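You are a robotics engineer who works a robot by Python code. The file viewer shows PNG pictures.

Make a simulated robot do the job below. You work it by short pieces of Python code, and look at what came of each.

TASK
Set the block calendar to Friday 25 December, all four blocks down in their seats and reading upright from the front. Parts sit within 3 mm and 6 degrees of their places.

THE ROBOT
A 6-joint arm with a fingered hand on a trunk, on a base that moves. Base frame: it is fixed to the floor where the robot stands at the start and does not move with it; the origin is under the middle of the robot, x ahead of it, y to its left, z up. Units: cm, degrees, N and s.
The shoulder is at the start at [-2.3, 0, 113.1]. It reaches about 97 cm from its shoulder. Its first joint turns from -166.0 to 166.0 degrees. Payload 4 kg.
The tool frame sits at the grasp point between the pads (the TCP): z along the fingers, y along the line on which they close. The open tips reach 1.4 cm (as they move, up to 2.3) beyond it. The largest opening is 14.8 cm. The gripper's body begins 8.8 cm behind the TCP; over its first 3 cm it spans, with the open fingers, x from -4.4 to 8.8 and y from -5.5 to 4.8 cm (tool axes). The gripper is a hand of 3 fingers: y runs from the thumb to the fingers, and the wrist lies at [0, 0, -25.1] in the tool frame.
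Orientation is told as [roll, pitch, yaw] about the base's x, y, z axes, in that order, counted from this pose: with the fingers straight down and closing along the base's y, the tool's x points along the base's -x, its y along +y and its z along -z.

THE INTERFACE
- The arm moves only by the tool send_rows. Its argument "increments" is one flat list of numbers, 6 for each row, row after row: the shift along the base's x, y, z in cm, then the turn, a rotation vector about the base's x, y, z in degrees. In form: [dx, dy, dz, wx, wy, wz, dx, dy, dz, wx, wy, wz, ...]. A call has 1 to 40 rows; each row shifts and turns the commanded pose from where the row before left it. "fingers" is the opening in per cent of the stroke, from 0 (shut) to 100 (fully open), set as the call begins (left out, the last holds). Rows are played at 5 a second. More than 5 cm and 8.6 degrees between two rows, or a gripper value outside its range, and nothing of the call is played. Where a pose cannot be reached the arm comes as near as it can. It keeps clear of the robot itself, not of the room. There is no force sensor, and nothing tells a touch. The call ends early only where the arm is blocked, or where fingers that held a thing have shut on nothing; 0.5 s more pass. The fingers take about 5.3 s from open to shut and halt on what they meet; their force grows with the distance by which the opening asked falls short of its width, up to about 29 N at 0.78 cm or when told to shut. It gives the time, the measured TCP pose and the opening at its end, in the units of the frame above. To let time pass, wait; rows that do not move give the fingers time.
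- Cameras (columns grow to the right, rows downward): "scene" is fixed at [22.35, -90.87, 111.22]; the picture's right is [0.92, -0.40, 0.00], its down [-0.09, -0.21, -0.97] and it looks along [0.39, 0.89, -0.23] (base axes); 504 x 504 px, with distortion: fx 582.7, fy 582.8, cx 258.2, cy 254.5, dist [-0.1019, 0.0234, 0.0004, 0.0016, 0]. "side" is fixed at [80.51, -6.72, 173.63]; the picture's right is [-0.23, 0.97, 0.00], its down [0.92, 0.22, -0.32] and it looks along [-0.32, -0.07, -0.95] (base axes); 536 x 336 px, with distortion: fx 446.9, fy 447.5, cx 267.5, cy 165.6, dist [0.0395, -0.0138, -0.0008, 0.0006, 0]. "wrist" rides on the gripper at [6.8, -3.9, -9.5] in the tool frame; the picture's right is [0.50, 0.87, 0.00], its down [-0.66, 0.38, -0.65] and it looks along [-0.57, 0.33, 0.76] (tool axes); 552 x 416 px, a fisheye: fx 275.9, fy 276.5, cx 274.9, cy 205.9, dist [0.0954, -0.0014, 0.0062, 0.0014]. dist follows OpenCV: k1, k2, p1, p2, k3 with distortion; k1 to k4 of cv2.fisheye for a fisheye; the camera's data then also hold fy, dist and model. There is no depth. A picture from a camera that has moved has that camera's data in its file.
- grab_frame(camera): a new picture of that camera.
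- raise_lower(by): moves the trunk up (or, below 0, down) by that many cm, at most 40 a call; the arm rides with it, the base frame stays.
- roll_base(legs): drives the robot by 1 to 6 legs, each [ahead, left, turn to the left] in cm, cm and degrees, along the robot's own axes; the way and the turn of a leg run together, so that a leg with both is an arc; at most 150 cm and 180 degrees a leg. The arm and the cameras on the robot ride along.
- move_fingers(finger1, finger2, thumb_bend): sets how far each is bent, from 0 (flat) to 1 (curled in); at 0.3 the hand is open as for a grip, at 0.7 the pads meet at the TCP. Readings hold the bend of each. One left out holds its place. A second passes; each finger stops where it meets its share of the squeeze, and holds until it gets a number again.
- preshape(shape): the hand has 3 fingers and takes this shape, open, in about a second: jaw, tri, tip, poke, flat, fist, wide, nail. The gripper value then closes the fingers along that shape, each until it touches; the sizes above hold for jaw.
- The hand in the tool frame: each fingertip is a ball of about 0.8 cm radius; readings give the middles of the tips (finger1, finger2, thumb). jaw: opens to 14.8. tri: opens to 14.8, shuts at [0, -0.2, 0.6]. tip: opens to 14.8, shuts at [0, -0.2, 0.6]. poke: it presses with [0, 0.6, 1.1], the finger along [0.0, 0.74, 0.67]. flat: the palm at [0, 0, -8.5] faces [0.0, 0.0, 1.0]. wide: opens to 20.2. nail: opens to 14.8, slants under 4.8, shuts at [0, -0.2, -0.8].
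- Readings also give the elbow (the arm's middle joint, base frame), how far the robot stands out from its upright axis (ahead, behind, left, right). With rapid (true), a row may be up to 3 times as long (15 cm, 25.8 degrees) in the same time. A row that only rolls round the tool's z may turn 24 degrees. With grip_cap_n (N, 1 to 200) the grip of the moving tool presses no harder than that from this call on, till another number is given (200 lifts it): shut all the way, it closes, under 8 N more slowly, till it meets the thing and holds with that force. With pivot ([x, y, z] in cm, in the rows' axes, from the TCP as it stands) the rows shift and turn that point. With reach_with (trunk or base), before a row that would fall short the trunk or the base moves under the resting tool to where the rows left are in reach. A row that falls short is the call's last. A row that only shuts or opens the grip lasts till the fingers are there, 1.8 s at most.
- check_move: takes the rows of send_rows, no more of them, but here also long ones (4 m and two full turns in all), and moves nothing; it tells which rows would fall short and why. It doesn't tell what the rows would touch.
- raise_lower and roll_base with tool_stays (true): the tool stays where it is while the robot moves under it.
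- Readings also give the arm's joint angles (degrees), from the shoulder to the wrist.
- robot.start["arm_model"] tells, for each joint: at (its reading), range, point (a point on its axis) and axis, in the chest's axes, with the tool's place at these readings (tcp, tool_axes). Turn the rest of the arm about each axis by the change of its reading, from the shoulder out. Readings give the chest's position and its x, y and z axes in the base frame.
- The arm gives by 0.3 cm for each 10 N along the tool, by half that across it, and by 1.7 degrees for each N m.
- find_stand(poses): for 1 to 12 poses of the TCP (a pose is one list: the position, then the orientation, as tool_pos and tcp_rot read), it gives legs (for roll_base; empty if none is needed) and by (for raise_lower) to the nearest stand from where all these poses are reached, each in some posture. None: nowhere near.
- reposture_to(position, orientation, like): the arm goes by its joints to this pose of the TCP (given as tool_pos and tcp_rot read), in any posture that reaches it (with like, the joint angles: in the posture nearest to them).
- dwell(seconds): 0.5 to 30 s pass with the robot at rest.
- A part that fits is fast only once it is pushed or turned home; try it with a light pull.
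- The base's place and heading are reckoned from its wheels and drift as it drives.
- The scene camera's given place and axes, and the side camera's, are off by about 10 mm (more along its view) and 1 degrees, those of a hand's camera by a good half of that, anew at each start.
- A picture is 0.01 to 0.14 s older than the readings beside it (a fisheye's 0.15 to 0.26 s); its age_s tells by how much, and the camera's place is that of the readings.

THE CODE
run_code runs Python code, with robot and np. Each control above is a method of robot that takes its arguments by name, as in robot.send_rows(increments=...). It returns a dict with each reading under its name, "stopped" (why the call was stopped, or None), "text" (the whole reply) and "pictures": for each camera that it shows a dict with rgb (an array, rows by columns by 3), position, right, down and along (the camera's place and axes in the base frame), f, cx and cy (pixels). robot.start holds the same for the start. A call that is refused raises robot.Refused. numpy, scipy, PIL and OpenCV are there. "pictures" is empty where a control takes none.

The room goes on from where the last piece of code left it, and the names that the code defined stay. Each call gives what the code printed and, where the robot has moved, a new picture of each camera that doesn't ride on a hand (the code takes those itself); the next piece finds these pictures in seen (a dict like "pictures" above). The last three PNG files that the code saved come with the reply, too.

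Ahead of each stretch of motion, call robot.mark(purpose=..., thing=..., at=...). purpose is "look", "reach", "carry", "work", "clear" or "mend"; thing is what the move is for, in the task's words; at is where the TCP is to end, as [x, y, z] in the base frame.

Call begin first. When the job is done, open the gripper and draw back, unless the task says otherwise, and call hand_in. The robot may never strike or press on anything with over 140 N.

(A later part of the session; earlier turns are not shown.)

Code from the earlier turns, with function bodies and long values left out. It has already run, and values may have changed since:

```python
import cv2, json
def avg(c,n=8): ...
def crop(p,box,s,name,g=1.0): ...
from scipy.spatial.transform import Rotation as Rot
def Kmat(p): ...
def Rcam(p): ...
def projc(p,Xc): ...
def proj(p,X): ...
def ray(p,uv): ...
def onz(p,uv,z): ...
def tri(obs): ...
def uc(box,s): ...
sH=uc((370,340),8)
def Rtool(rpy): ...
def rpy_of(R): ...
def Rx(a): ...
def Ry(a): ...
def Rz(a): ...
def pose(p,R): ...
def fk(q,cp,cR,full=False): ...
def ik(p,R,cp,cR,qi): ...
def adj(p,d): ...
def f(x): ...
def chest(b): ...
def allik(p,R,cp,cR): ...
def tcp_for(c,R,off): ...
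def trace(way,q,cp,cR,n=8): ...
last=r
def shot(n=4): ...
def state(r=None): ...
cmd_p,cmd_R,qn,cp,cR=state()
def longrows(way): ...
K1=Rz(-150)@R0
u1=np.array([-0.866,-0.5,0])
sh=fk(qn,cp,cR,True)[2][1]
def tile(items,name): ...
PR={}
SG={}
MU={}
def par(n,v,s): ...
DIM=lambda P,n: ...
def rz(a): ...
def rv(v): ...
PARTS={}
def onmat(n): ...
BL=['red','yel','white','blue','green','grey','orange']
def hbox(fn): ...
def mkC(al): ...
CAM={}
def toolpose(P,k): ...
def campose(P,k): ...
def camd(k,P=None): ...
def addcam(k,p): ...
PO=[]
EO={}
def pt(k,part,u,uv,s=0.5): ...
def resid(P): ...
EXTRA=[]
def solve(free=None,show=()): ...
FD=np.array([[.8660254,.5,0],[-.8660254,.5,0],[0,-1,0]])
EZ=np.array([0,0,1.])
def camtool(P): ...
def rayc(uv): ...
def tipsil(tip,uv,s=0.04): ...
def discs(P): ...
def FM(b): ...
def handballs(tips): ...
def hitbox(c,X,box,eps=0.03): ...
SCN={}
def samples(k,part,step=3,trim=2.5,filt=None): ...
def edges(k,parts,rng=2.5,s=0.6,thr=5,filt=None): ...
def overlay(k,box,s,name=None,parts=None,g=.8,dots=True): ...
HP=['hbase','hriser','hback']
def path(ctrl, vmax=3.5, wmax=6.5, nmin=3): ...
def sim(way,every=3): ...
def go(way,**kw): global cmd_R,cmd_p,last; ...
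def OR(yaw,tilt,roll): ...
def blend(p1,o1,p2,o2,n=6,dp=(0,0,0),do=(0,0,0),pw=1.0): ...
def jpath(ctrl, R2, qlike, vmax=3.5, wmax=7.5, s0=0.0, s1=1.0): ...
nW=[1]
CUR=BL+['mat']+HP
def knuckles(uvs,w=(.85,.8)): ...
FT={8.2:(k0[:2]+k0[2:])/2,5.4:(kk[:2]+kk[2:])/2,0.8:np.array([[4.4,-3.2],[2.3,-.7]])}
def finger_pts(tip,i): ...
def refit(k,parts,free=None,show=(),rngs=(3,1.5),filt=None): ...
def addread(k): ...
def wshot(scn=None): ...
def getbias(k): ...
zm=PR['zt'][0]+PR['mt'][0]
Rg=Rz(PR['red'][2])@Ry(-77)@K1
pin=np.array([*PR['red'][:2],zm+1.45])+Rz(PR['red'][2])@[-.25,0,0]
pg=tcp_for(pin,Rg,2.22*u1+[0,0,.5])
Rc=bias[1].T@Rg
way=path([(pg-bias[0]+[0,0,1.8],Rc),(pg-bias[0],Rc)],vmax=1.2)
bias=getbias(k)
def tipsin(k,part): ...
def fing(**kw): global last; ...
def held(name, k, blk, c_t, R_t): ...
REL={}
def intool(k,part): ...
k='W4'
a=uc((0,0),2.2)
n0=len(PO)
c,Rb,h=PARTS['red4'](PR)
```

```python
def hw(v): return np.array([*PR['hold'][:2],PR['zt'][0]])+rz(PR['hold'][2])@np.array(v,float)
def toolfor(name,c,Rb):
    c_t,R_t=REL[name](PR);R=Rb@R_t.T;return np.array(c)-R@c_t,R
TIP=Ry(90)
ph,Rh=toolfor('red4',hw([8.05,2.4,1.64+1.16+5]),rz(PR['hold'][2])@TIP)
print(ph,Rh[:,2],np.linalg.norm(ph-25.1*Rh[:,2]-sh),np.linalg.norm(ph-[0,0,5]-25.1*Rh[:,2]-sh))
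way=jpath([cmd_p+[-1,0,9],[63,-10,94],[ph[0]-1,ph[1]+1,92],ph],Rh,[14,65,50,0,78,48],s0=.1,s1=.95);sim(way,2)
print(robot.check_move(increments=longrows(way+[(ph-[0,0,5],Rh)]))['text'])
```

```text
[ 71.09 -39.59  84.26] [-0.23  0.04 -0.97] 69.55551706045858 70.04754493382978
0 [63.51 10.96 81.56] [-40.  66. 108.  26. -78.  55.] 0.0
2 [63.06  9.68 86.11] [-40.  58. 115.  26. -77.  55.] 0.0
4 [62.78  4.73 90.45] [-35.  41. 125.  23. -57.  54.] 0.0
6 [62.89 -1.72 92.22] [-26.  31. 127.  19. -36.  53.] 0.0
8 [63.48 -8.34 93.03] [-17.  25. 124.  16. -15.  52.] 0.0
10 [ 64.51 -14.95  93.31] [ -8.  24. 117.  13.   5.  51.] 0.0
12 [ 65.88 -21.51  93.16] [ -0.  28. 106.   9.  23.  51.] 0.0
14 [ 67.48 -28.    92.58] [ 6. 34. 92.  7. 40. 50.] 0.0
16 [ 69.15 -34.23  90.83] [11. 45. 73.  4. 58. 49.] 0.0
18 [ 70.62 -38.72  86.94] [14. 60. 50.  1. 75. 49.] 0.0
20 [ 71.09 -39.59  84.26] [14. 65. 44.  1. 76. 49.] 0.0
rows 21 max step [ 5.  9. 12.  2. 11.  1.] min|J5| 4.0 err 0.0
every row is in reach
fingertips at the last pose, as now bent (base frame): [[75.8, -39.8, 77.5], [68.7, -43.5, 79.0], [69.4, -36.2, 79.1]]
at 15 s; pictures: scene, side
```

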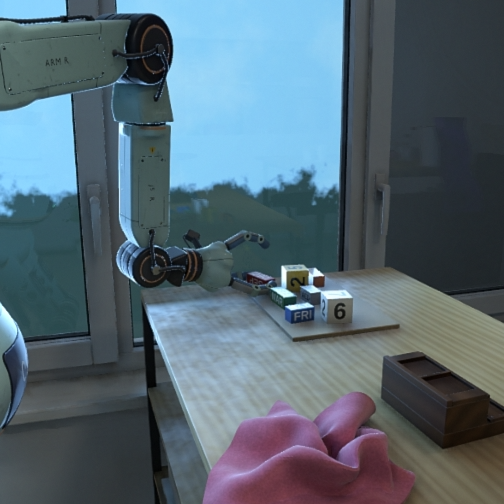

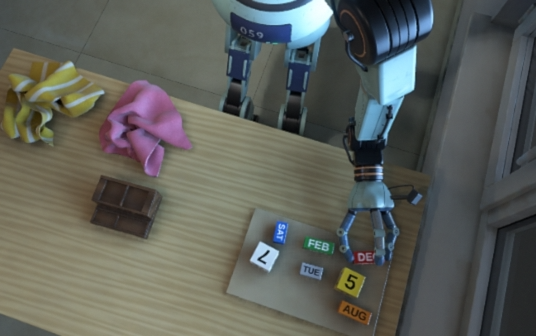

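```python
way=jpath([cmd_p+[-1,0,9],[63,-10,93],[ph[0]-1,ph[1]+1,91],ph],Rh,[14,65,50,0,78,48],s0=.1,s1=.95,vmax=2.5,wmax=6);sim(way,0)
chk=robot.check_move(increments=longrows(way))['text'];assert chk.startswith('every'),chk
robot.mark(purpose='carry',thing='December month block',at=[float(v) for v in ph-[0,0,5]])
go(way)
CUR.remove('red');k=wshot();held('red5',k,'red',*REL['red4'](PR));overlay(k,(0,0,552,416),2.2,'a.png',dots=False)
crop(CAM[k],(130,100,380,380),4,'b.png',.55)
```

```text
rows 27 max step [ 3.  6. 10.  1.  8.  1.] min|J5| 4.0 err 0.0
t: 20.4
tool_pos: [71.08, -39.61, 84.21]
tcp_rot: [-8.1, -10.7, -152.4]
finger_gap: 6.08
shape: fingers
bend: [0.47, 0.54, 0.54]
fingertips: [[4.33, 2.48, 0.6], [-3.44, 1.58, 0.42], [0.02, -3.75, 0.66]]
joint angles: [14.1, 65.6, 0.0, 43.9, 0.7, 76.7, 48.3]
elbow: [45.33, -31.82, 120.48]
joints allow a turn about the tool's z of: [120.0, -220.0]
trunk travel left (down, up): [-28.0, 3.7]
robot x, y, heading: [11.74, -23.24, -0.3]
stands out: [70.6, 27.4, 35.9, 26.0]
chest position: [6.57, -23.12, 113.44]
chest axes: [[0.992, -0.0071, -0.1263], [0.0072, 1.0, 0.0], [0.1263, -0.0009, 0.992]]
off [-0.01 -0.02 -0.05] [0.14 0.13 0.18]
W5
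at 20 s; pictures: scene, side, a.png, b.png
```

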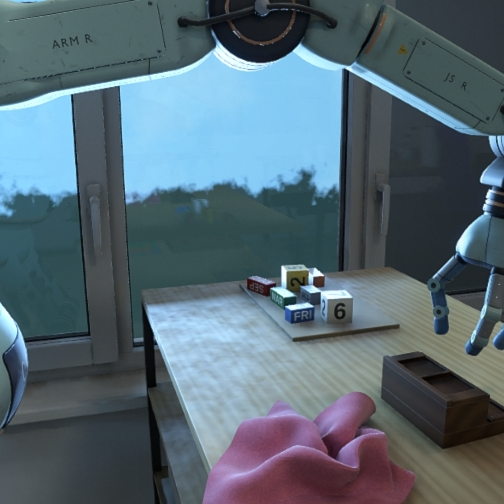

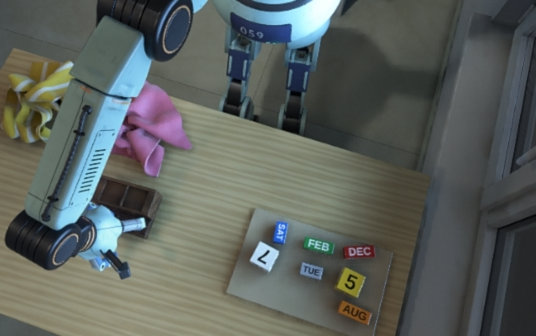

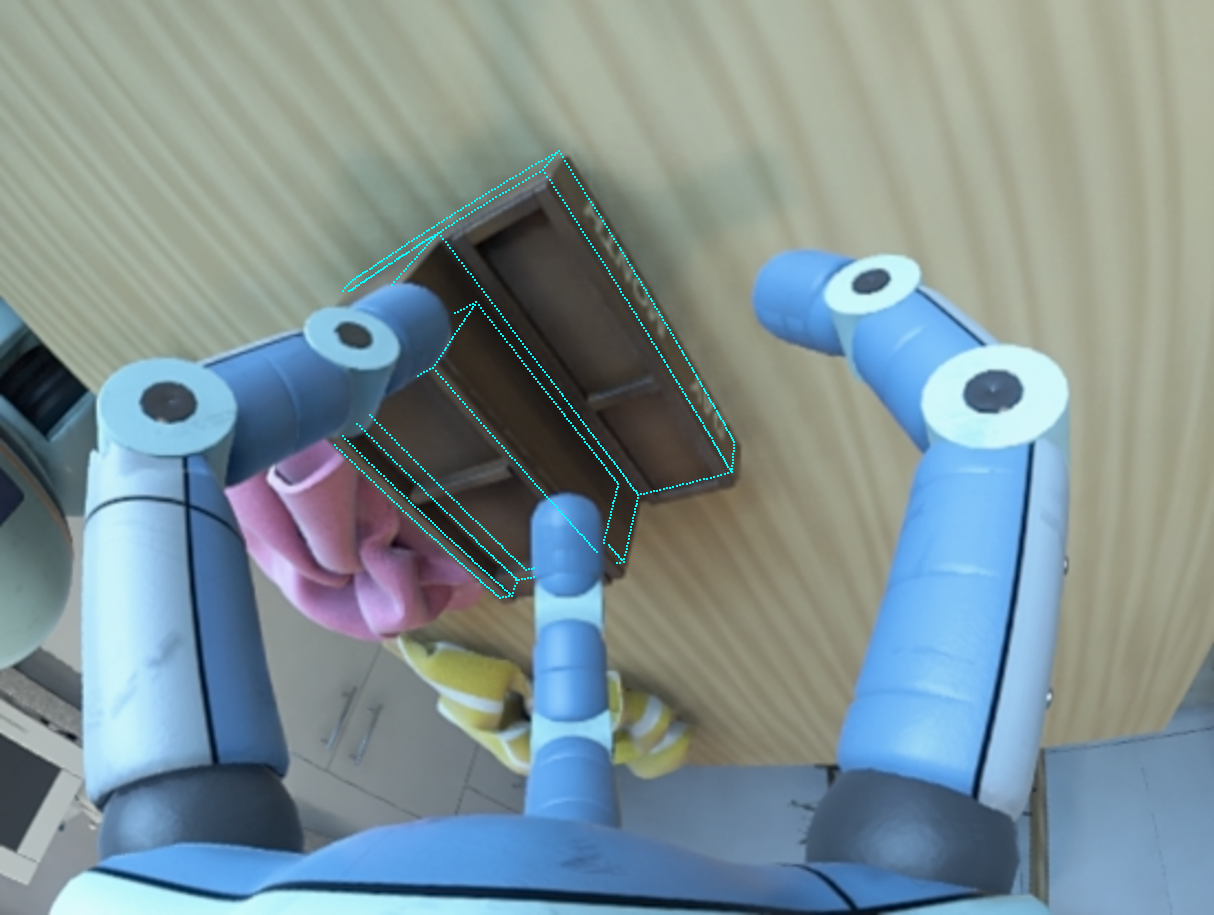

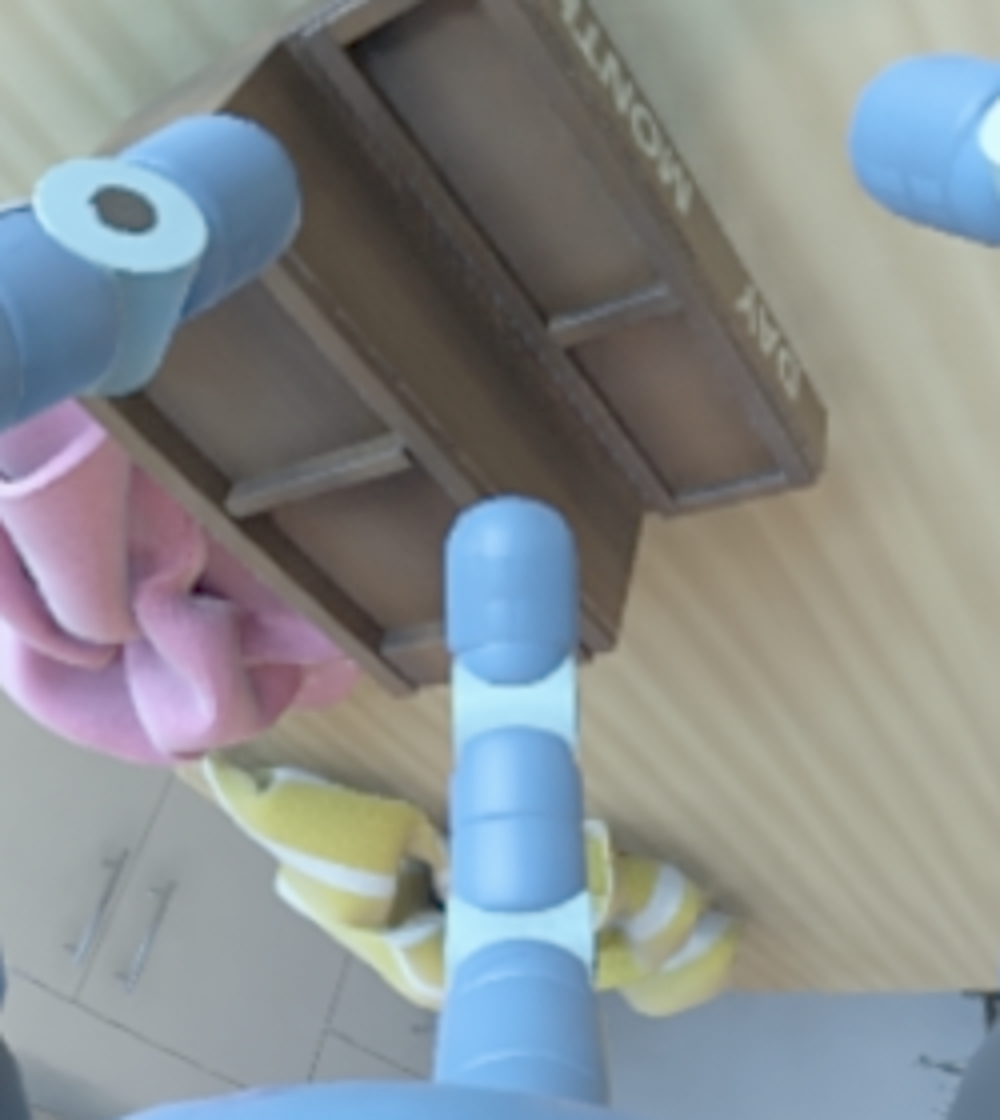

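```python
SCN['W5'].remove('red5');[d.pop('red5') for d in(PR,MU,SG)]
for i in range(2):
    r=robot.dwell(seconds=0.5);print(r['t'],r['bend'],r['fingertips'],r['tool_pos'],r['tcp_rot'])
last=r
p=avg('wrist',6);print(np.abs(p['rgb'].astype(float)-CAM['W5']['rgb'])[220:340,235:285].mean())
crop(p,(180,55,350,245),6,'a.png',.5)
crop(p,(140,130,310,290),6,'b.png',.5)
P2={c:avg(c) for c in ['scene','side']}
tile([(P2['side'],(290,225,400,330),5,.8),(P2['scene'],(235,255,345,330),5,.7)],'c.png')
```

```text
20.9 [0.47, 0.54, 0.54] [[4.33, 2.48, 0.6], [-3.44, 1.58, 0.42], [0.02, -3.75, 0.66]] [71.08, -39.59, 84.2] [-8.0, -10.6, -152.4]
21.4 [0.47, 0.54, 0.54] [[4.33, 2.48, 0.6], [-3.44, 1.58, 0.42], [0.02, -3.75, 0.66]] [71.08, -39.59, 84.21] [-8.0, -10.6, -152.4]
3.826611111111111
at 21 s; pictures: scene, side, a.png, b.png, c.png
```

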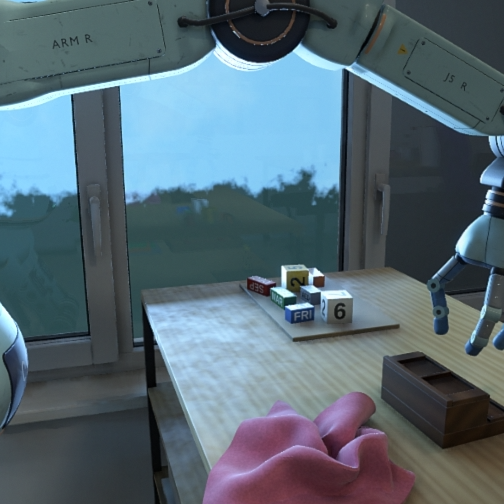

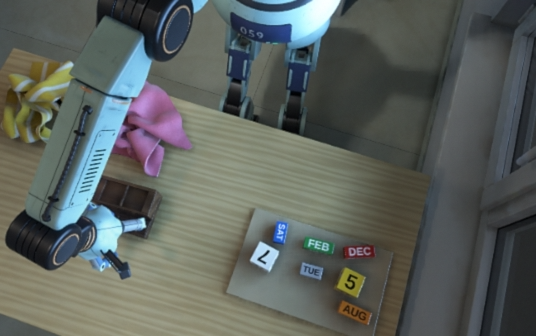

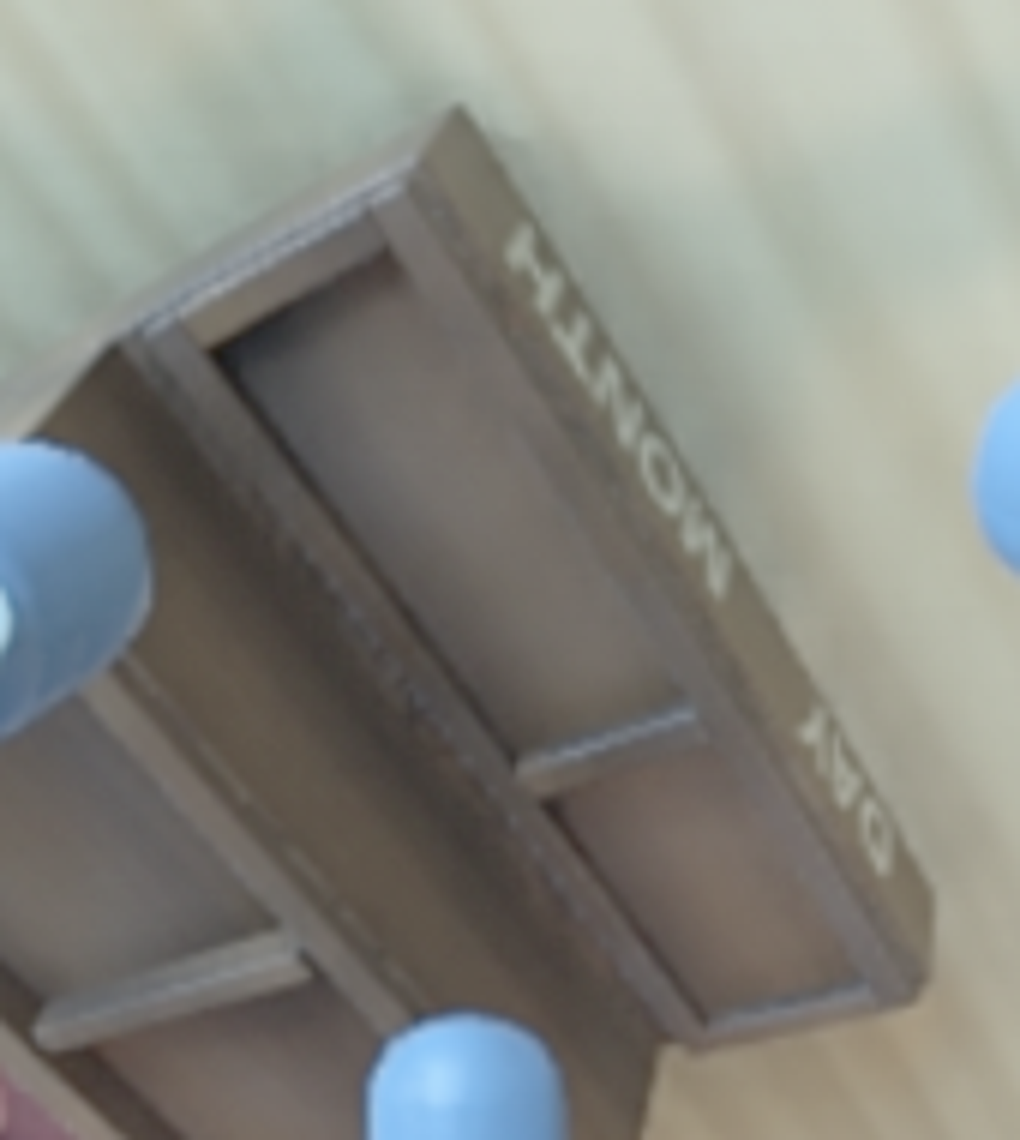

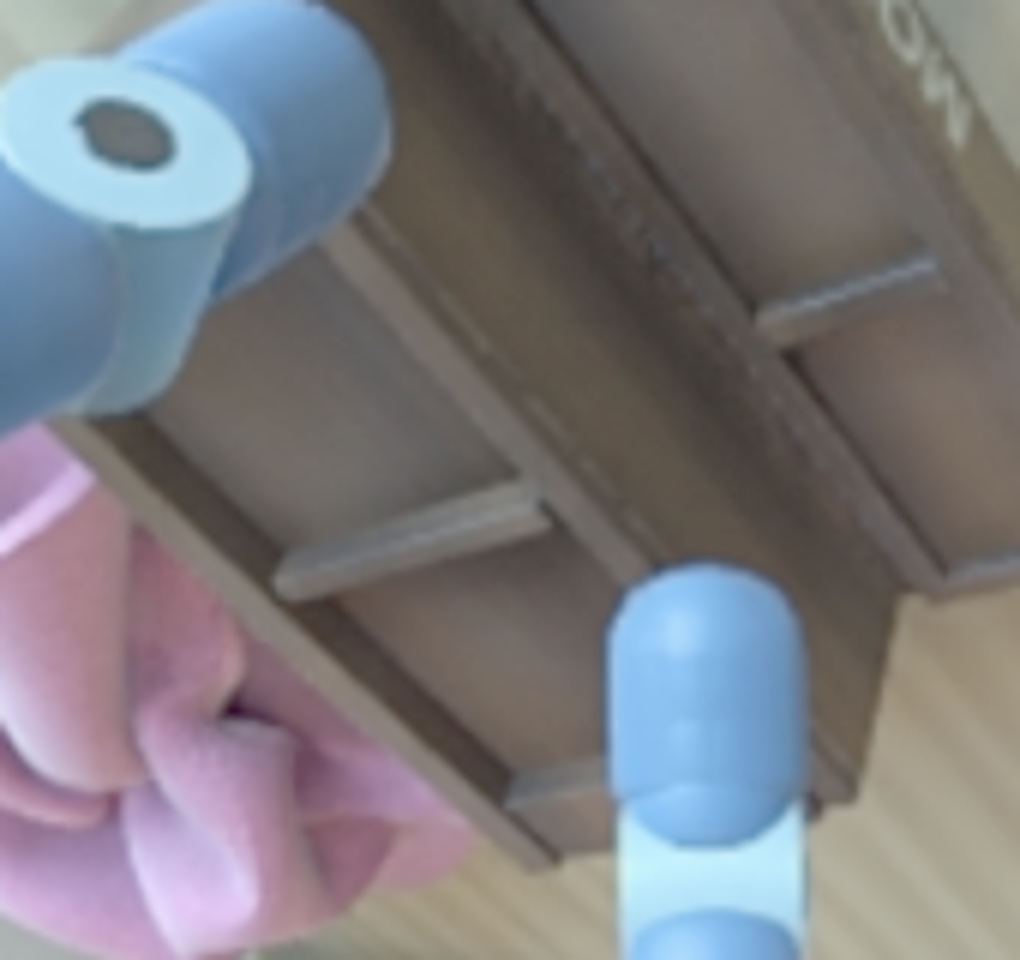

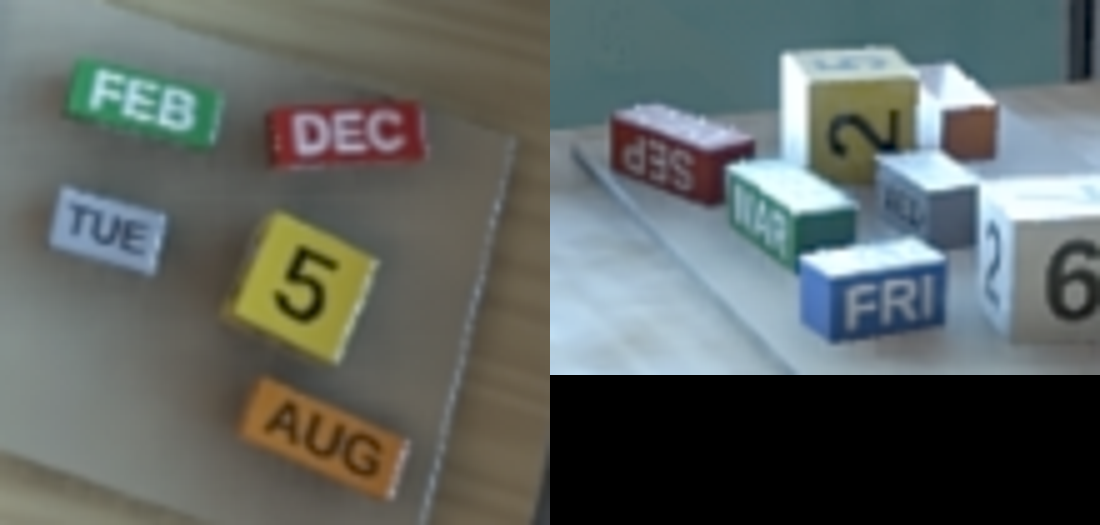

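```python
par('uf',(.5,.35),.2);par('us',(4.85,.5,.2),.25)  # front rim thickness,height ; side inner y, height, divider half
par('lb',(6.1,6.6,.4),.4);par('lf',(9.25,9.7,.35),.4);par('le',(5.7,.5,-1.05,-.65),.4)
Wd=lambda P:P['hd'][1]/2;h1=lambda P:P['hd'][2];h2=lambda P:P['hd'][4];ux=lambda P:P['hd'][3]-P['uf'][0]
PARTS['ufront']=hbox(lambda P:((ux(P),-Wd(P),h2(P)),(P['hd'][3],Wd(P),h2(P)+P['uf'][1])))
PARTS['uL']=hbox(lambda P:((P['hb'][0],-Wd(P),h2(P)),(ux(P),-P['us'][0],h2(P)+P['us'][1])))
PARTS['uR']=hbox(lambda P:((P['hb'][0],P['us'][0],h2(P)),(ux(P),Wd(P),h2(P)+P['us'][1])))
PARTS['uM']=hbox(lambda P:((P['hb'][0],-P['us'][2],h2(P)),(ux(P),P['us'][2],h2(P)+P['us'][1])))
PARTS['lback']=hbox(lambda P:((P['lb'][0],-Wd(P),h1(P)),(P['lb'][1],Wd(P),h1(P)+P['lb'][2])))
PARTS['lfront']=hbox(lambda P:((P['lf'][0],-Wd(P),h1(P)),(P['lf'][1],Wd(P),h1(P)+P['lf'][2])))
PARTS['lL']=hbox(lambda P:((P['lb'][1],-Wd(P),h1(P)),(P['lf'][0],-P['le'][0],h1(P)+P['le'][1])))
PARTS['lR']=hbox(lambda P:((P['lb'][1],P['le'][0],h1(P)),(P['lf'][0],Wd(P),h1(P)+P['le'][1])))
PARTS['lM']=hbox(lambda P:((P['lb'][1],P['le'][2],h1(P)),(P['lf'][0],P['le'][3],h1(P)+P['le'][1])))
HP2=['ufront','uL','uR','uM','lback','lfront','lL','lR','lM'];HP=HP+HP2;CUR+=HP2
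for k in SCN: SCN[k]=SCN[k]+HP2
a=uc((180,55),6);b_=uc((140,130),6);k='W5'
for part,u,xy in [('hbase',(1,1,-1),(461,103)),('hbase',(1,1,1),(420,152)),('lfront',(1,1,1),(408,176)),('lR',(-1,-1,1),(180,324)),('lR',(1,-1,1),(366,210)),('lR',(-1,-1,-1),(213,351)),('hriser',(1,1,-1),(118,342)),('lback',(-1,1,1),(135,333)),
 ('lM',(-1,1,1),(515,772)),('lM',(1,1,1),(692,712)),('lM',(-1,-1,1),(535,800)),('lM',(1,-1,1),(708,737)),('lL',(-1,1,-1),(710,1020)),('lL',(1,1,1),(872,995)),('lback',(-1,-1,1),(690,1053)),('lfront',(1,-1,1),(917,1002)),('hbase',(1,-1,-1),(936,895)),('hbase',(1,-1,1),(932,975)),('hriser',(1,-1,-1),(660,1040))]: pt(k,part,u,a(*xy),1.2)
for part,u,xy in [('uM',(-1,1,1),(275,582)),('uM',(1,1,1),(533,497)),('uM',(-1,-1,1),(292,604)),('uM',(1,-1,1),(552,526)),('uM',(-1,1,-1),(283,555)),('uL',(-1,1,-1),(510,775)),('uL',(-1,1,1),(505,805)),('hback',(-1,-1,1),(535,872)),('hback',(1,-1,1),(560,864)),('ufront',(1,-1,1),(855,800)),('ufront',(-1,-1,1),(825,805))]: pt(k,part,u,b_(*xy),1.2)
for part,u,xy in [('uR',(1,-1,1),(440,127)),('uR',(1,-1,-1),(440,152)),('uM',(1,-1,1),(647,252)),('uM',(1,-1,-1),(646,280)),('uL',(1,1,1),(835,388)),('uR',(1,1,1),(385,90)),('uL',(1,-1,1),(935,432)),('ufront',(1,-1,1),(960,442)),('lback',(-1,-1,-1),(962,660)),('uL',(-1,-1,1),(665,495))]: pt('S0',part,u,sH(*xy),1.)
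HF=['hold','hd','hb','uf','us','lb','lf','le']
solve(HF+['nW5','zt','mt','S','D'],show=HF)
edges('W5',HP,rng=1.25,thr=1.5,s=.9);edges('S0',HP,rng=1,thr=3,s=1.2);edges('W1',HP,rng=1,thr=3,s=1.2);edges('D0',HP,rng=1,thr=8,s=1.2)
par('redB',(64.2,8.3,15),np.array([3,3,20.]));_D=DIM;DIM=lambda P,n:_D(P,n.rstrip('BC'));PARTS['redB']=onmat('redB');CUR.append('redB')
addcam('S2',P2['scene']);addcam('D2',P2['side']);SCN['S2']=SCN['D2']=list(CUR)
for g in (2,1.25):
    for k in['S2','D2']: edges(k,['redB'],rng=g)
    solve(['redB'])
solve(show=HF+['zt','mt','he','nW5','redB','green','yel','a','b','Lm','Lw','rt'])
overlay('W5',(140,55,350,290),5,'a.png',g=.5,dots=False);overlay('D2',(290,225,400,330),8,'b.png')
```

```text
rms 0.6 2519
hold [ 60.44 -42.01  -2.55] +- [0.05 0.04 0.19]
hd [ 9.85 12.44  1.64  5.64  4.98] +- [0.06 0.06 0.07 0.06 0.07]
hb [0.64 0.68] +- [0.06 0.06]
uf [0.49 0.3 ] +- [0.06 0.08]
us [4.8  0.51 0.2 ] +- [0.08 0.06 0.04]
lb [6.19 6.61 0.44] +- [0.09 0.09 0.13]
lf [9.15 9.76 0.39] +- [0.08 0.1  0.13]
le [ 5.98  0.32 -1.22 -0.78] +- [0.05 0.11 0.09 0.09]
rms 0.6 3509
rms 0.59 3505
rms 0.56 3632
hold [ 60.42 -42.06  -2.7 ] +- [0.05 0.05 0.11]
hd [ 9.89 12.52  1.66  5.7   5.01] +- [0.03 0.04 0.03 0.03 0.03]
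hb [0.68 0.65] +- [0.03 0.02]
uf [0.52 0.31] +- [0.03 0.03]
us [4.81 0.53 0.17] +- [0.03 0.02 0.01]
lb [6.28 6.61 0.36] +- [0.05 0.03 0.04]
lf [9.21 9.88 0.37] +- [0.04 0.03 0.04]
le [ 6.    0.31 -1.18 -0.82] +- [0.03 0.03 0.03 0.02]
zt [76.05] +- [0.05]
mt [0.68] +- [0.05]
he [ 0.53  0.5  -0.18 -0.13 -0.43 -0.56] +- [0.02 0.04 0.03 0.07 0.06 0.05]
nW5 [ 0.07  0.06 -0.09  0.07  0.01 -0.07] +- [0.04 0.04 0.04 0.08 0.09 0.08]
redB [63.85  8.6   8.89] +- [0.06 0.06 1.05]
green [64.03  0.04 -1.35] +- [0.04 0.03 0.18]
yel [ 70.05   7.6  -12.88] +- [0.05 0.03 0.15]
a [4.34] +- [0.01]
b [2.33] +- [0.01]
Lm [6.08] +- [0.01]
Lw [4.34] +- [0.02]
rt [0.85] +- [0.02]
at 21 s; pictures: a.png, b.png
```

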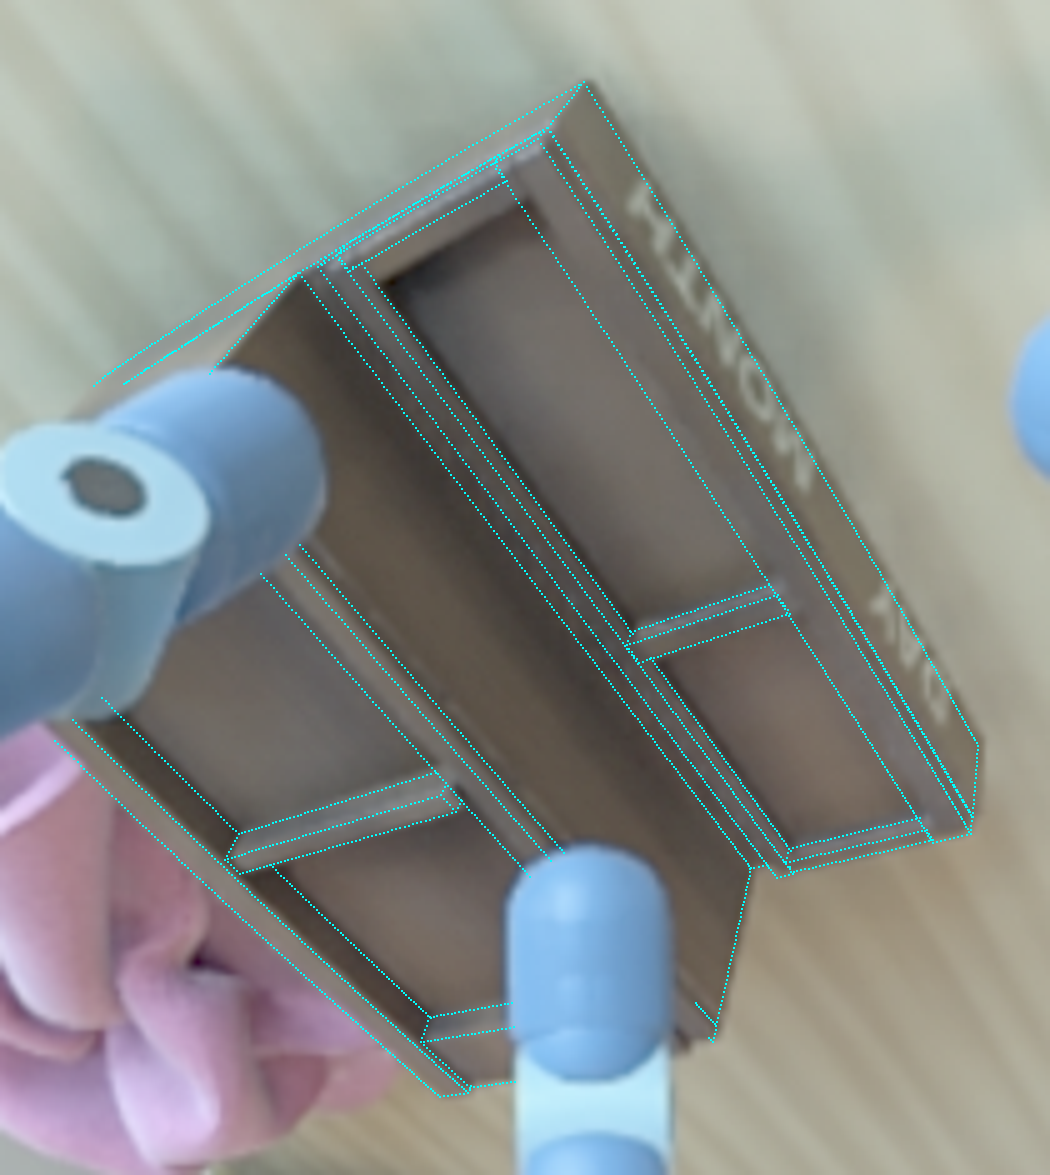

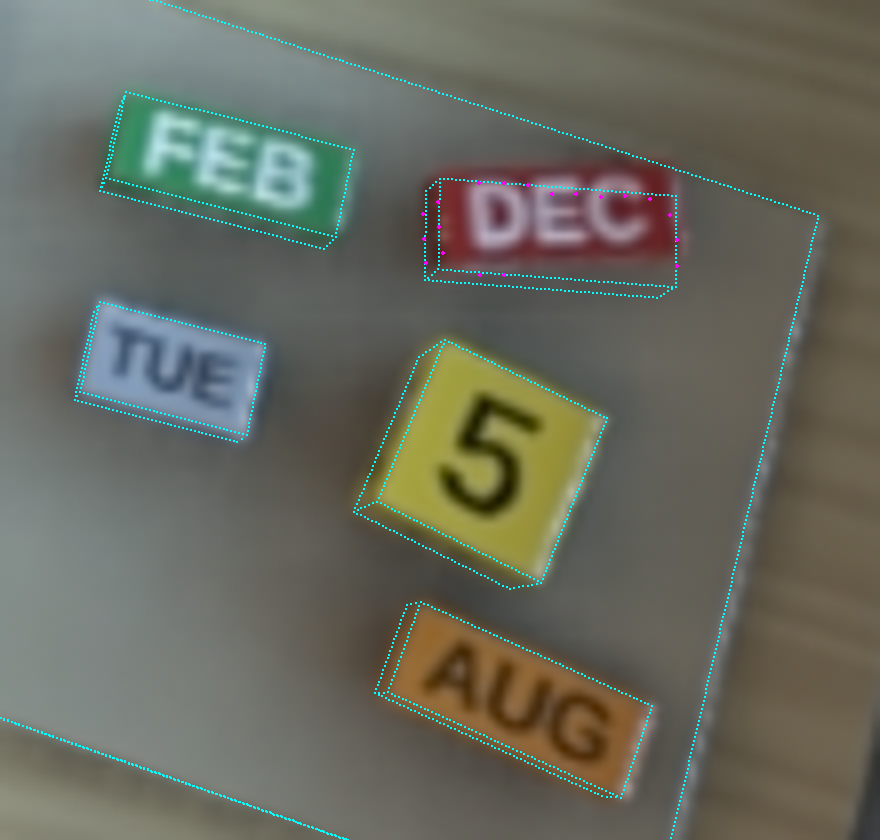

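```python
par('le2',5.6,.3);PARTS['lR']=hbox(lambda P:((P['lb'][1],P['le2'][0],h1(P)),(P['lf'][0],Wd(P),h1(P)+P['le'][1])))
PR['le'][0]=5.75
for key in [x for x in EO if x[1] in('lR','lL')]: EO.pop(key)
solve(['le','le2']);edges('W5',['lR','lL'],rng=1.25,thr=1.5,s=.9)
PR['redB'][:]=(63.3,8.6,16)
for g in (1.25,1.25):
    for k in['S2','D2']: edges(k,['redB'],rng=g)
    solve(['redB','le','le2','lf','lb'],show=['redB','le','le2','lf','lb'])
def handpts(p,R,tips):
    B=[]
    for i in range(3):
        q=finger_pts(np.array(tips[i]),i)
        for k_,(r1,r2) in enumerate([(1.1,1.1),(1.1,.95),(.95,.82)]):
            for t in np.linspace(0,1,8): B.append([*(q[k_]*(1-t)+q[k_+1]*t),r1*(1-t)+r2*t,i])
    for an in np.radians(np.arange(0,360,20)):
        for z in(-9.5,-11.5):B.append([3.8*np.cos(an),3.8*np.sin(an),z,1.,3])
    B.append([7.2,-4.15,-10.4,1.7,4]);B.append([0,0,-25.1,6,5])
    B=np.array(B);B[:,:3]=B[:,:3]@R.T+p;return B
def clear(way,tips,parts):
    out={}
    for p,R in way:
        B=handpts(p,R,tips)
        for n in parts+['table']:
            if n=='table': d=B[:,2]-PR['zt'][0]-B[:,3]
            else:
                c,Rb,h=PARTS[n](PR);q=np.abs((B[:,:3]-c)@Rb)-h;d=np.linalg.norm(np.maximum(q,0),axis=1)+np.minimum(q.max(1),0)-B[:,3]
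            j=d.argmin()
            if n not in out or d[j]<out[n][0]: out[n]=(round(float(d[j]),2),['f1','f2','th','palm','cam','wrist'][int(B[j,4])])
    print({n:v for n,v in out.items() if v[0]<2.5})
def tipsat(*r): return [FD[i]*r[i%len(r)]+EZ*.6 for i in range(3)]
zm=PR['zt'][0]+PR['mt'][0];A_=PR['a'][0]
Rg=Rz(PR['yel'][2])@Ry(-63)@K1
pin=np.array([*PR['yel'][:2],zm+A_/2])+Rz(PR['yel'][2])@[-.8,0,0]
pg=tcp_for(pin,Rg,1.72*u1+[0,0,.6]);pre=pg+Rz(PR['yel'][2])@[-2.,0,4.5]
clear([(pg+(pre-pg)*t,Rg) for t in np.linspace(0,1,8)],tipsat(4.3),CUR)
way=jpath([cmd_p+[-1,2,6],[64,-15,93],pre+[-1,-1,6],pre],Rg,[-42,60,90,60,-61,40],s0=.05,s1=.92);sim(way,3);clear(way,tipsat(5),CUR)
print(robot.check_move(increments=longrows(way))['text'])
overlay('D2',(290,225,400,330),8,'b.png')
```

```text
rms 0.56 3432
rms 0.56 3510
redB [63.33  8.48 16.06] +- [0.03 0.04 0.74]
le [ 6.    0.31 -1.19 -0.82] +- [0.03 0.03 0.03 0.02]
le2 [5.99] +- [0.06]
lf [9.21 9.88 0.37] +- [0.03 0.02 0.03]
lb [6.28 6.6  0.36] +- [0.04 0.02 0.04]
rms 0.56 3510
redB [63.33  8.48 16.12] +- [0.03 0.04 0.74]
le [ 6.    0.31 -1.19 -0.82] +- [0.03 0.03 0.03 0.02]
le2 [5.99] +- [0.06]
lf [9.21 9.88 0.37] +- [0.03 0.02 0.03]
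lb [6.28 6.6  0.36] +- [0.04 0.02 0.04]
{'yel': (0.73, 'th'), 'green': (-0.16, 'f2'), 'grey': (1.55, 'f2'), 'mat': (0.97, 'th'), 'redB': (0.63, 'f2'), 'table': (1.65, 'th')}
0 [ 70.93 -39.23  85.11] [14. 64. 46.  1. 76. 49.] 0.0
3 [ 69.01 -33.37  89.97] [12. 46. 74. 10. 58. 47.] 0.0
6 [ 66.48 -24.    91.88] [  5.  32. 100.  23.  32.  44.] 0.0
9 [ 65.03 -14.22  92.44] [ -8.  26. 116.  37.   4.  41.] 0.0
12 [65.24 -4.32 92.13] [-26.  30. 119.  51. -23.  38.] 0.0
15 [66.58  5.09 89.65] [-41.  46. 107.  64. -50.  36.] 0.0
18 [67.56  8.17 85.2 ] [-44.  57.  96.  68. -57.  35.] 0.0
rows 19 max step [ 6.  7. 12.  5.  9.  1.] min|J5| 4.0 err 0.0
{'yel': (2.06, 'th')}
every row is in reach
fingertips at the last pose, as now bent (base frame): [[70.3, 7.5, 89.3], [66.4, 5.3, 83.0], [68.0, 11.4, 83.2]]
at 21 s; pictures: scene, side, b.png
```

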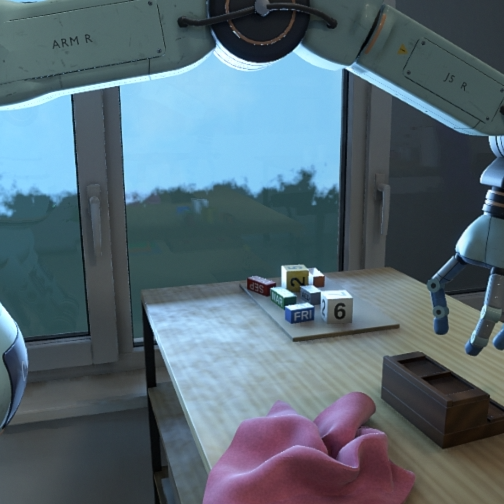

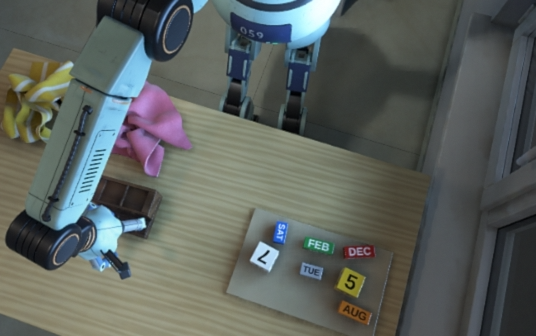

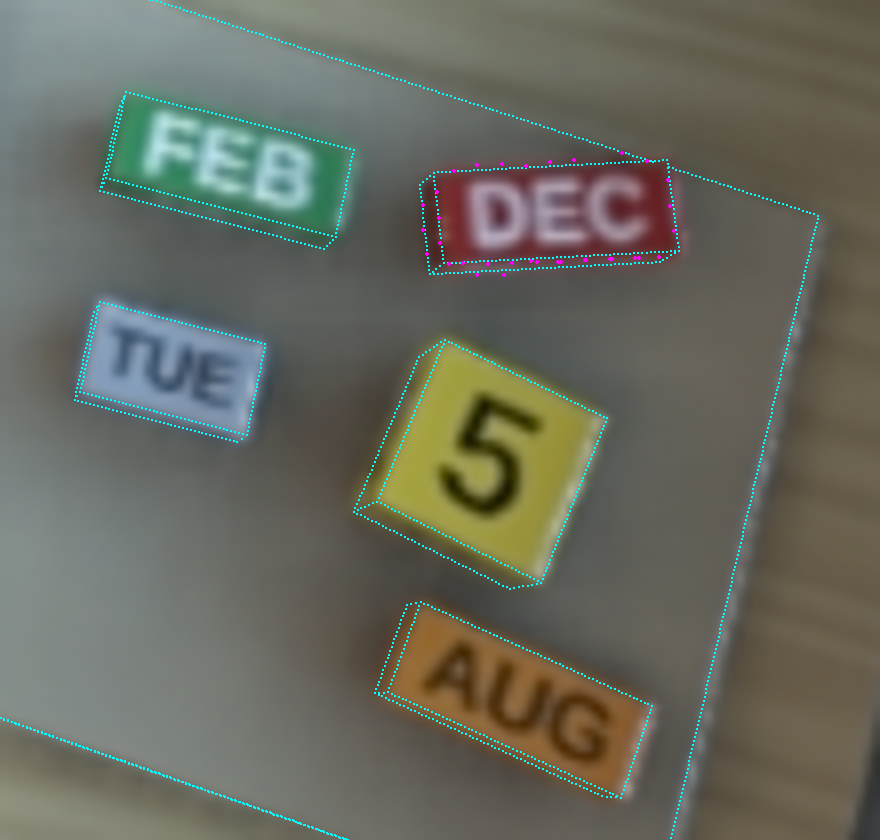

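```python
PO[:]=[o for o in PO if o[1]!='lR'];a=uc((180,55),6)
for u,xy in [((-1,-1,1),(213,351)),((1,-1,1),(388,247)),((-1,1,1),(180,324)),((1,1,1),(366,210))]: pt('W5','lR',u,a(*xy),1.)
for key in [x for x in EO if x[1]=='lR']: EO.pop(key)
solve(['le2']);edges('W5',['lR'],rng=1.25,thr=1.5,s=.9);solve(HF+['le2'],show=['le','le2','lf','lb'])
Rg=Rz(PR['yel'][2])@Ry(-62)@K1
pin=np.array([*PR['yel'][:2],zm+A_/2+.35])+Rz(PR['yel'][2])@[-.8,0,0]
pg=tcp_for(pin,Rg,1.72*u1+[0,0,.6]);pre=pg+Rz(PR['yel'][2])@[-2.,0,4.2]
way=jpath([cmd_p+[-1,2,6],[64,-15,93],pre+[-1,-1,6],pre],Rg,[-42,60,90,60,-61,40],s0=.05,s1=.92,vmax=3);sim(way,0)
chk=robot.check_move(increments=longrows(way))['text'];assert chk.startswith('every'),chk
robot.mark(purpose='reach',thing='day block with the 5',at=[float(v) for v in pg])
go(way,fingers=46)
k=wshot();ON=lambda:[n for n in CUR if n not in HP+['mat']]
refit(k,ON(),free=['n'+k,'redB'],show=['redB','n'+k]);bias=getbias(k);overlay(k,(0,0,552,416),2.2,'a.png',dots=False)
tile([(seen['scene'],(190,200,330,310),5,.7),(seen['side'],(310,180,400,290),5,.7)],'b.png')
```

```text
rms 0.56 3477
rms 0.56 3537
le [ 5.99  0.3  -1.19 -0.82] +- [0.03 0.03 0.03 0.02]
le2 [5.69] +- [0.02]
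lf [9.21 9.88 0.36] +- [0.03 0.02 0.04]
lb [6.28 6.61 0.36] +- [0.04 0.03 0.04]
rows 21 max step [ 5.  7. 11.  5.  8.  1.] min|J5| 3.0 err 0.0
t: 25.9
tool_pos: [67.68, 8.17, 85.16]
tcp_rot: [43.2, 49.9, -142.0]
finger_gap: 6.77
shape: jaw
bend: [0.51, 0.52, 0.51]
fingertips: [[3.66, 2.04, 0.5], [-3.58, 2.05, 0.65], [0.0, -4.12, 0.6]]
joint angles: [-43.8, 56.7, 0.0, 95.6, 68.6, -55.9, 34.1]
elbow: [35.61, -0.38, 127.21]
joints allow a turn about the tool's z of: [130.0, -200.0]
trunk travel left (down, up): [-28.0, 3.7]
robot x, y, heading: [11.74, -23.23, -0.3]
stands out: [59.4, 27.4, 42.9, 26.0]
chest position: [6.58, -23.09, 113.44]
chest axes: [[0.992, -0.0071, -0.1264], [0.0072, 1.0, -0.0002], [0.1264, -0.0007, 0.992]]
off [ 0.08  0.   -0.09] [ 0.03 -0.    0.02]
W6
rms 0.63 3928
rms 0.58 3955
redB [63.36  8.56 15.74] +- [0.01 0.01 0.27]
nW6 [ 0.08 -0.04  0.2  -0.16  0.08  0.11] +- [0.01 0.01 0.01 0.04 0.06 0.03]
bias [ 0.12 -0.09  0.01] [-0.16  0.2  -0.05]
at 26 s; pictures: scene, side, a.png, b.png
```

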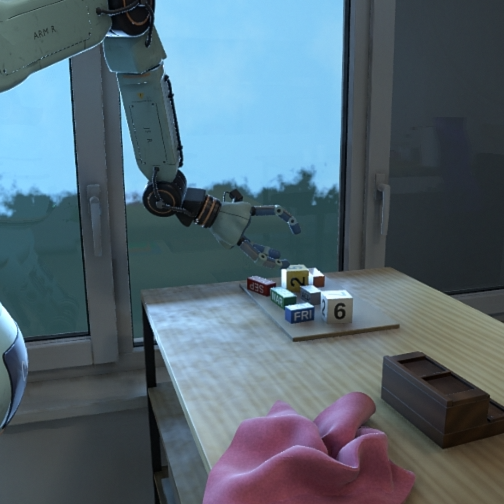

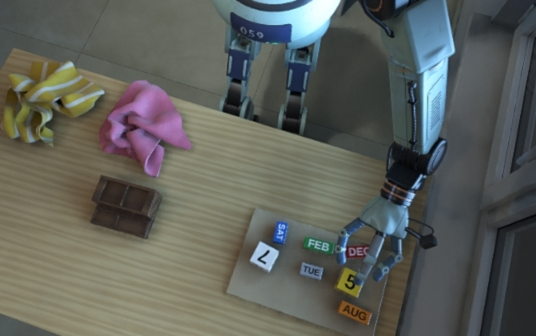

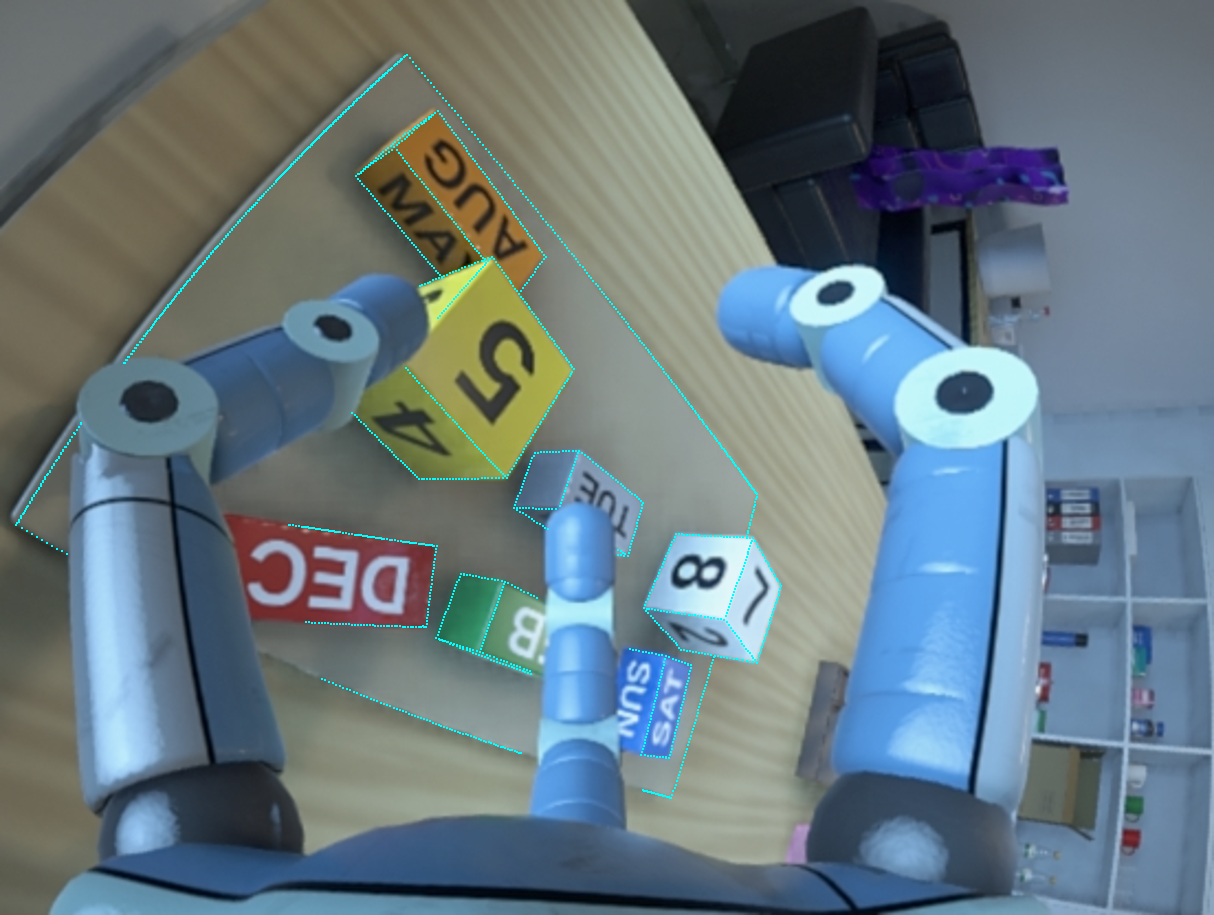

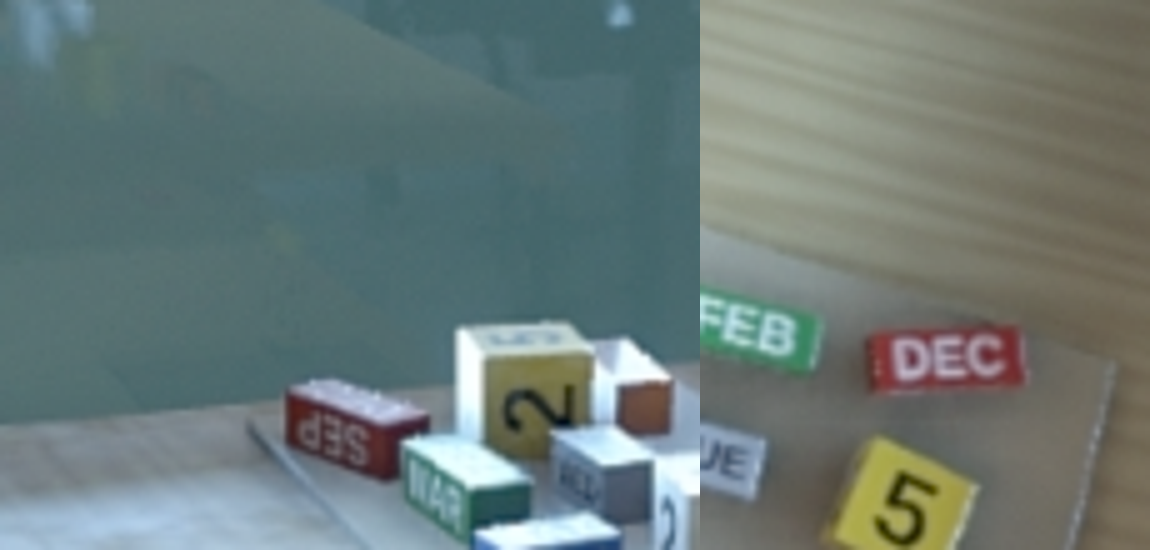

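```python
a=uc((0,0),2.2);kk=knuckles([a(150,401),a(331,328),a(964,392),a(836,293)]);print(kk)
FT[4.15]=(kk[:2]+kk[2:])/2
k3=knuckles([a(126,400),a(300,314),a(992,391),a(871,281)]);print(k3);FT[5.0]=(k3[:2]+k3[2:])/2
for dz,dx in [(.35,-.8),(.5,-.8),(.35,-1.1),(.5,-1.1)]:
    pin=np.array([*PR['yel'][:2],zm+A_/2+dz])+Rz(PR['yel'][2])@[dx,0,0]
    pg=tcp_for(pin,Rg,1.72*u1+[0,0,.6]);clear([(pg+(pre-pg)*t,Rg) for t in np.linspace(0,1,8)],last['fingertips'],CUR)
```

```text
[[ 6.32 -4.55]
 [ 4.89 -1.55]
 [ 6.15 -4.46]
 [ 5.53 -1.14]]
[[ 6.58 -4.69]
 [ 5.45 -1.53]
 [ 6.43 -4.63]
 [ 6.12 -1.25]]
{'yel': (0.57, 'f2'), 'green': (-0.01, 'f2'), 'grey': (1.63, 'f2'), 'mat': (1.36, 'f2'), 'redB': (0.98, 'f2'), 'table': (2.04, 'f2')}
{'yel': (0.57, 'f2'), 'green': (0.09, 'f2'), 'grey': (1.63, 'f2'), 'mat': (1.51, 'f2'), 'redB': (1.08, 'f2'), 'table': (2.19, 'f2')}
{'yel': (0.57, 'f2'), 'green': (0.03, 'f2'), 'grey': (1.77, 'f2'), 'mat': (1.36, 'f2'), 'redB': (0.88, 'f2'), 'table': (2.04, 'f2')}
{'yel': (0.57, 'f2'), 'green': (0.11, 'f2'), 'grey': (1.77, 'f2'), 'mat': (1.51, 'f2'), 'redB': (0.97, 'f2'), 'table': (2.19, 'f2')}
at 26 s; pictures: none, as the robot has not moved
```

```python
Ry_=Rz(PR['yel'][2])
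Rg=Ry_@Rx(-4)@Ry(-62)@K1
pin=np.array([*PR['yel'][:2],zm+A_/2+.42])+Ry_@[-.9,.15,0]
pg=tcp_for(pin,Rg,1.72*u1+[0,0,.6])
Rc=bias[1].T@Rg;way=path([(pg-bias[0]*.7+[0,0,2.2],Rc),(pg-bias[0]*.7,Rc)],vmax=1.3);sim(way,0);clear([(p+bias[0]*.7,R) for p,R in way],last['fingertips'],CUR)
go(way)
k=wshot();refit(k,ON(),free=['n'+k]);bias=getbias(k);print(toolpose(PR,k)[0]-pg)
tipsin(k,'yel');overlay(k,(0,0,552,416),2.2,'a.png',dots=False)
```

```text
rows 7 max step [0. 2. 2. 0. 0. 2.] min|J5| 56.0 err 0.0
{'yel': (0.43, 'f2'), 'green': (0.4, 'f2'), 'grey': (1.82, 'f2'), 'mat': (1.23, 'th'), 'redB': (1.05, 'f2'), 'table': (1.91, 'th')}
t: 27.5
tool_pos: [69.58, 8.14, 81.06]
tcp_rot: [47.1, 47.4, -139.3]
finger_gap: 6.77
shape: jaw
bend: [0.51, 0.52, 0.51]
fingertips: [[3.66, 2.04, 0.5], [-3.58, 2.05, 0.65], [0.0, -4.12, 0.6]]
joint angles: [-42.6, 63.8, 0.0, 87.9, 69.4, -56.4, 29.7]
elbow: [37.12, 0.47, 123.19]
joints allow a turn about the tool's z of: [140.0, -200.0]
trunk travel left (down, up): [-28.0, 3.7]
robot x, y, heading: [11.74, -23.24, -0.3]
stands out: [61.2, 27.4, 43.3, 26.0]
chest position: [6.58, -23.12, 113.44]
chest axes: [[0.992, -0.0071, -0.1264], [0.0072, 1.0, 0.0], [0.1263, -0.0009, 0.992]]
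off [ 0.15  0.06 -0.05] [ 0.2  -0.4  -0.23]
W7
rms 0.66 4328
rms 0.6 4348
bias [ 0.09 -0.19 -0.05] [-0.01 -0.43 -0.3 ]
[ 0.01 -0.12 -0.05]
tips in yel [[ 1.79  0.43  5.64]
 [-0.98 -3.54  0.26]
 [-0.98  3.58 -0.17]] half [2.17 2.17 2.17]
at 28 s; pictures: scene, side, a.png
```

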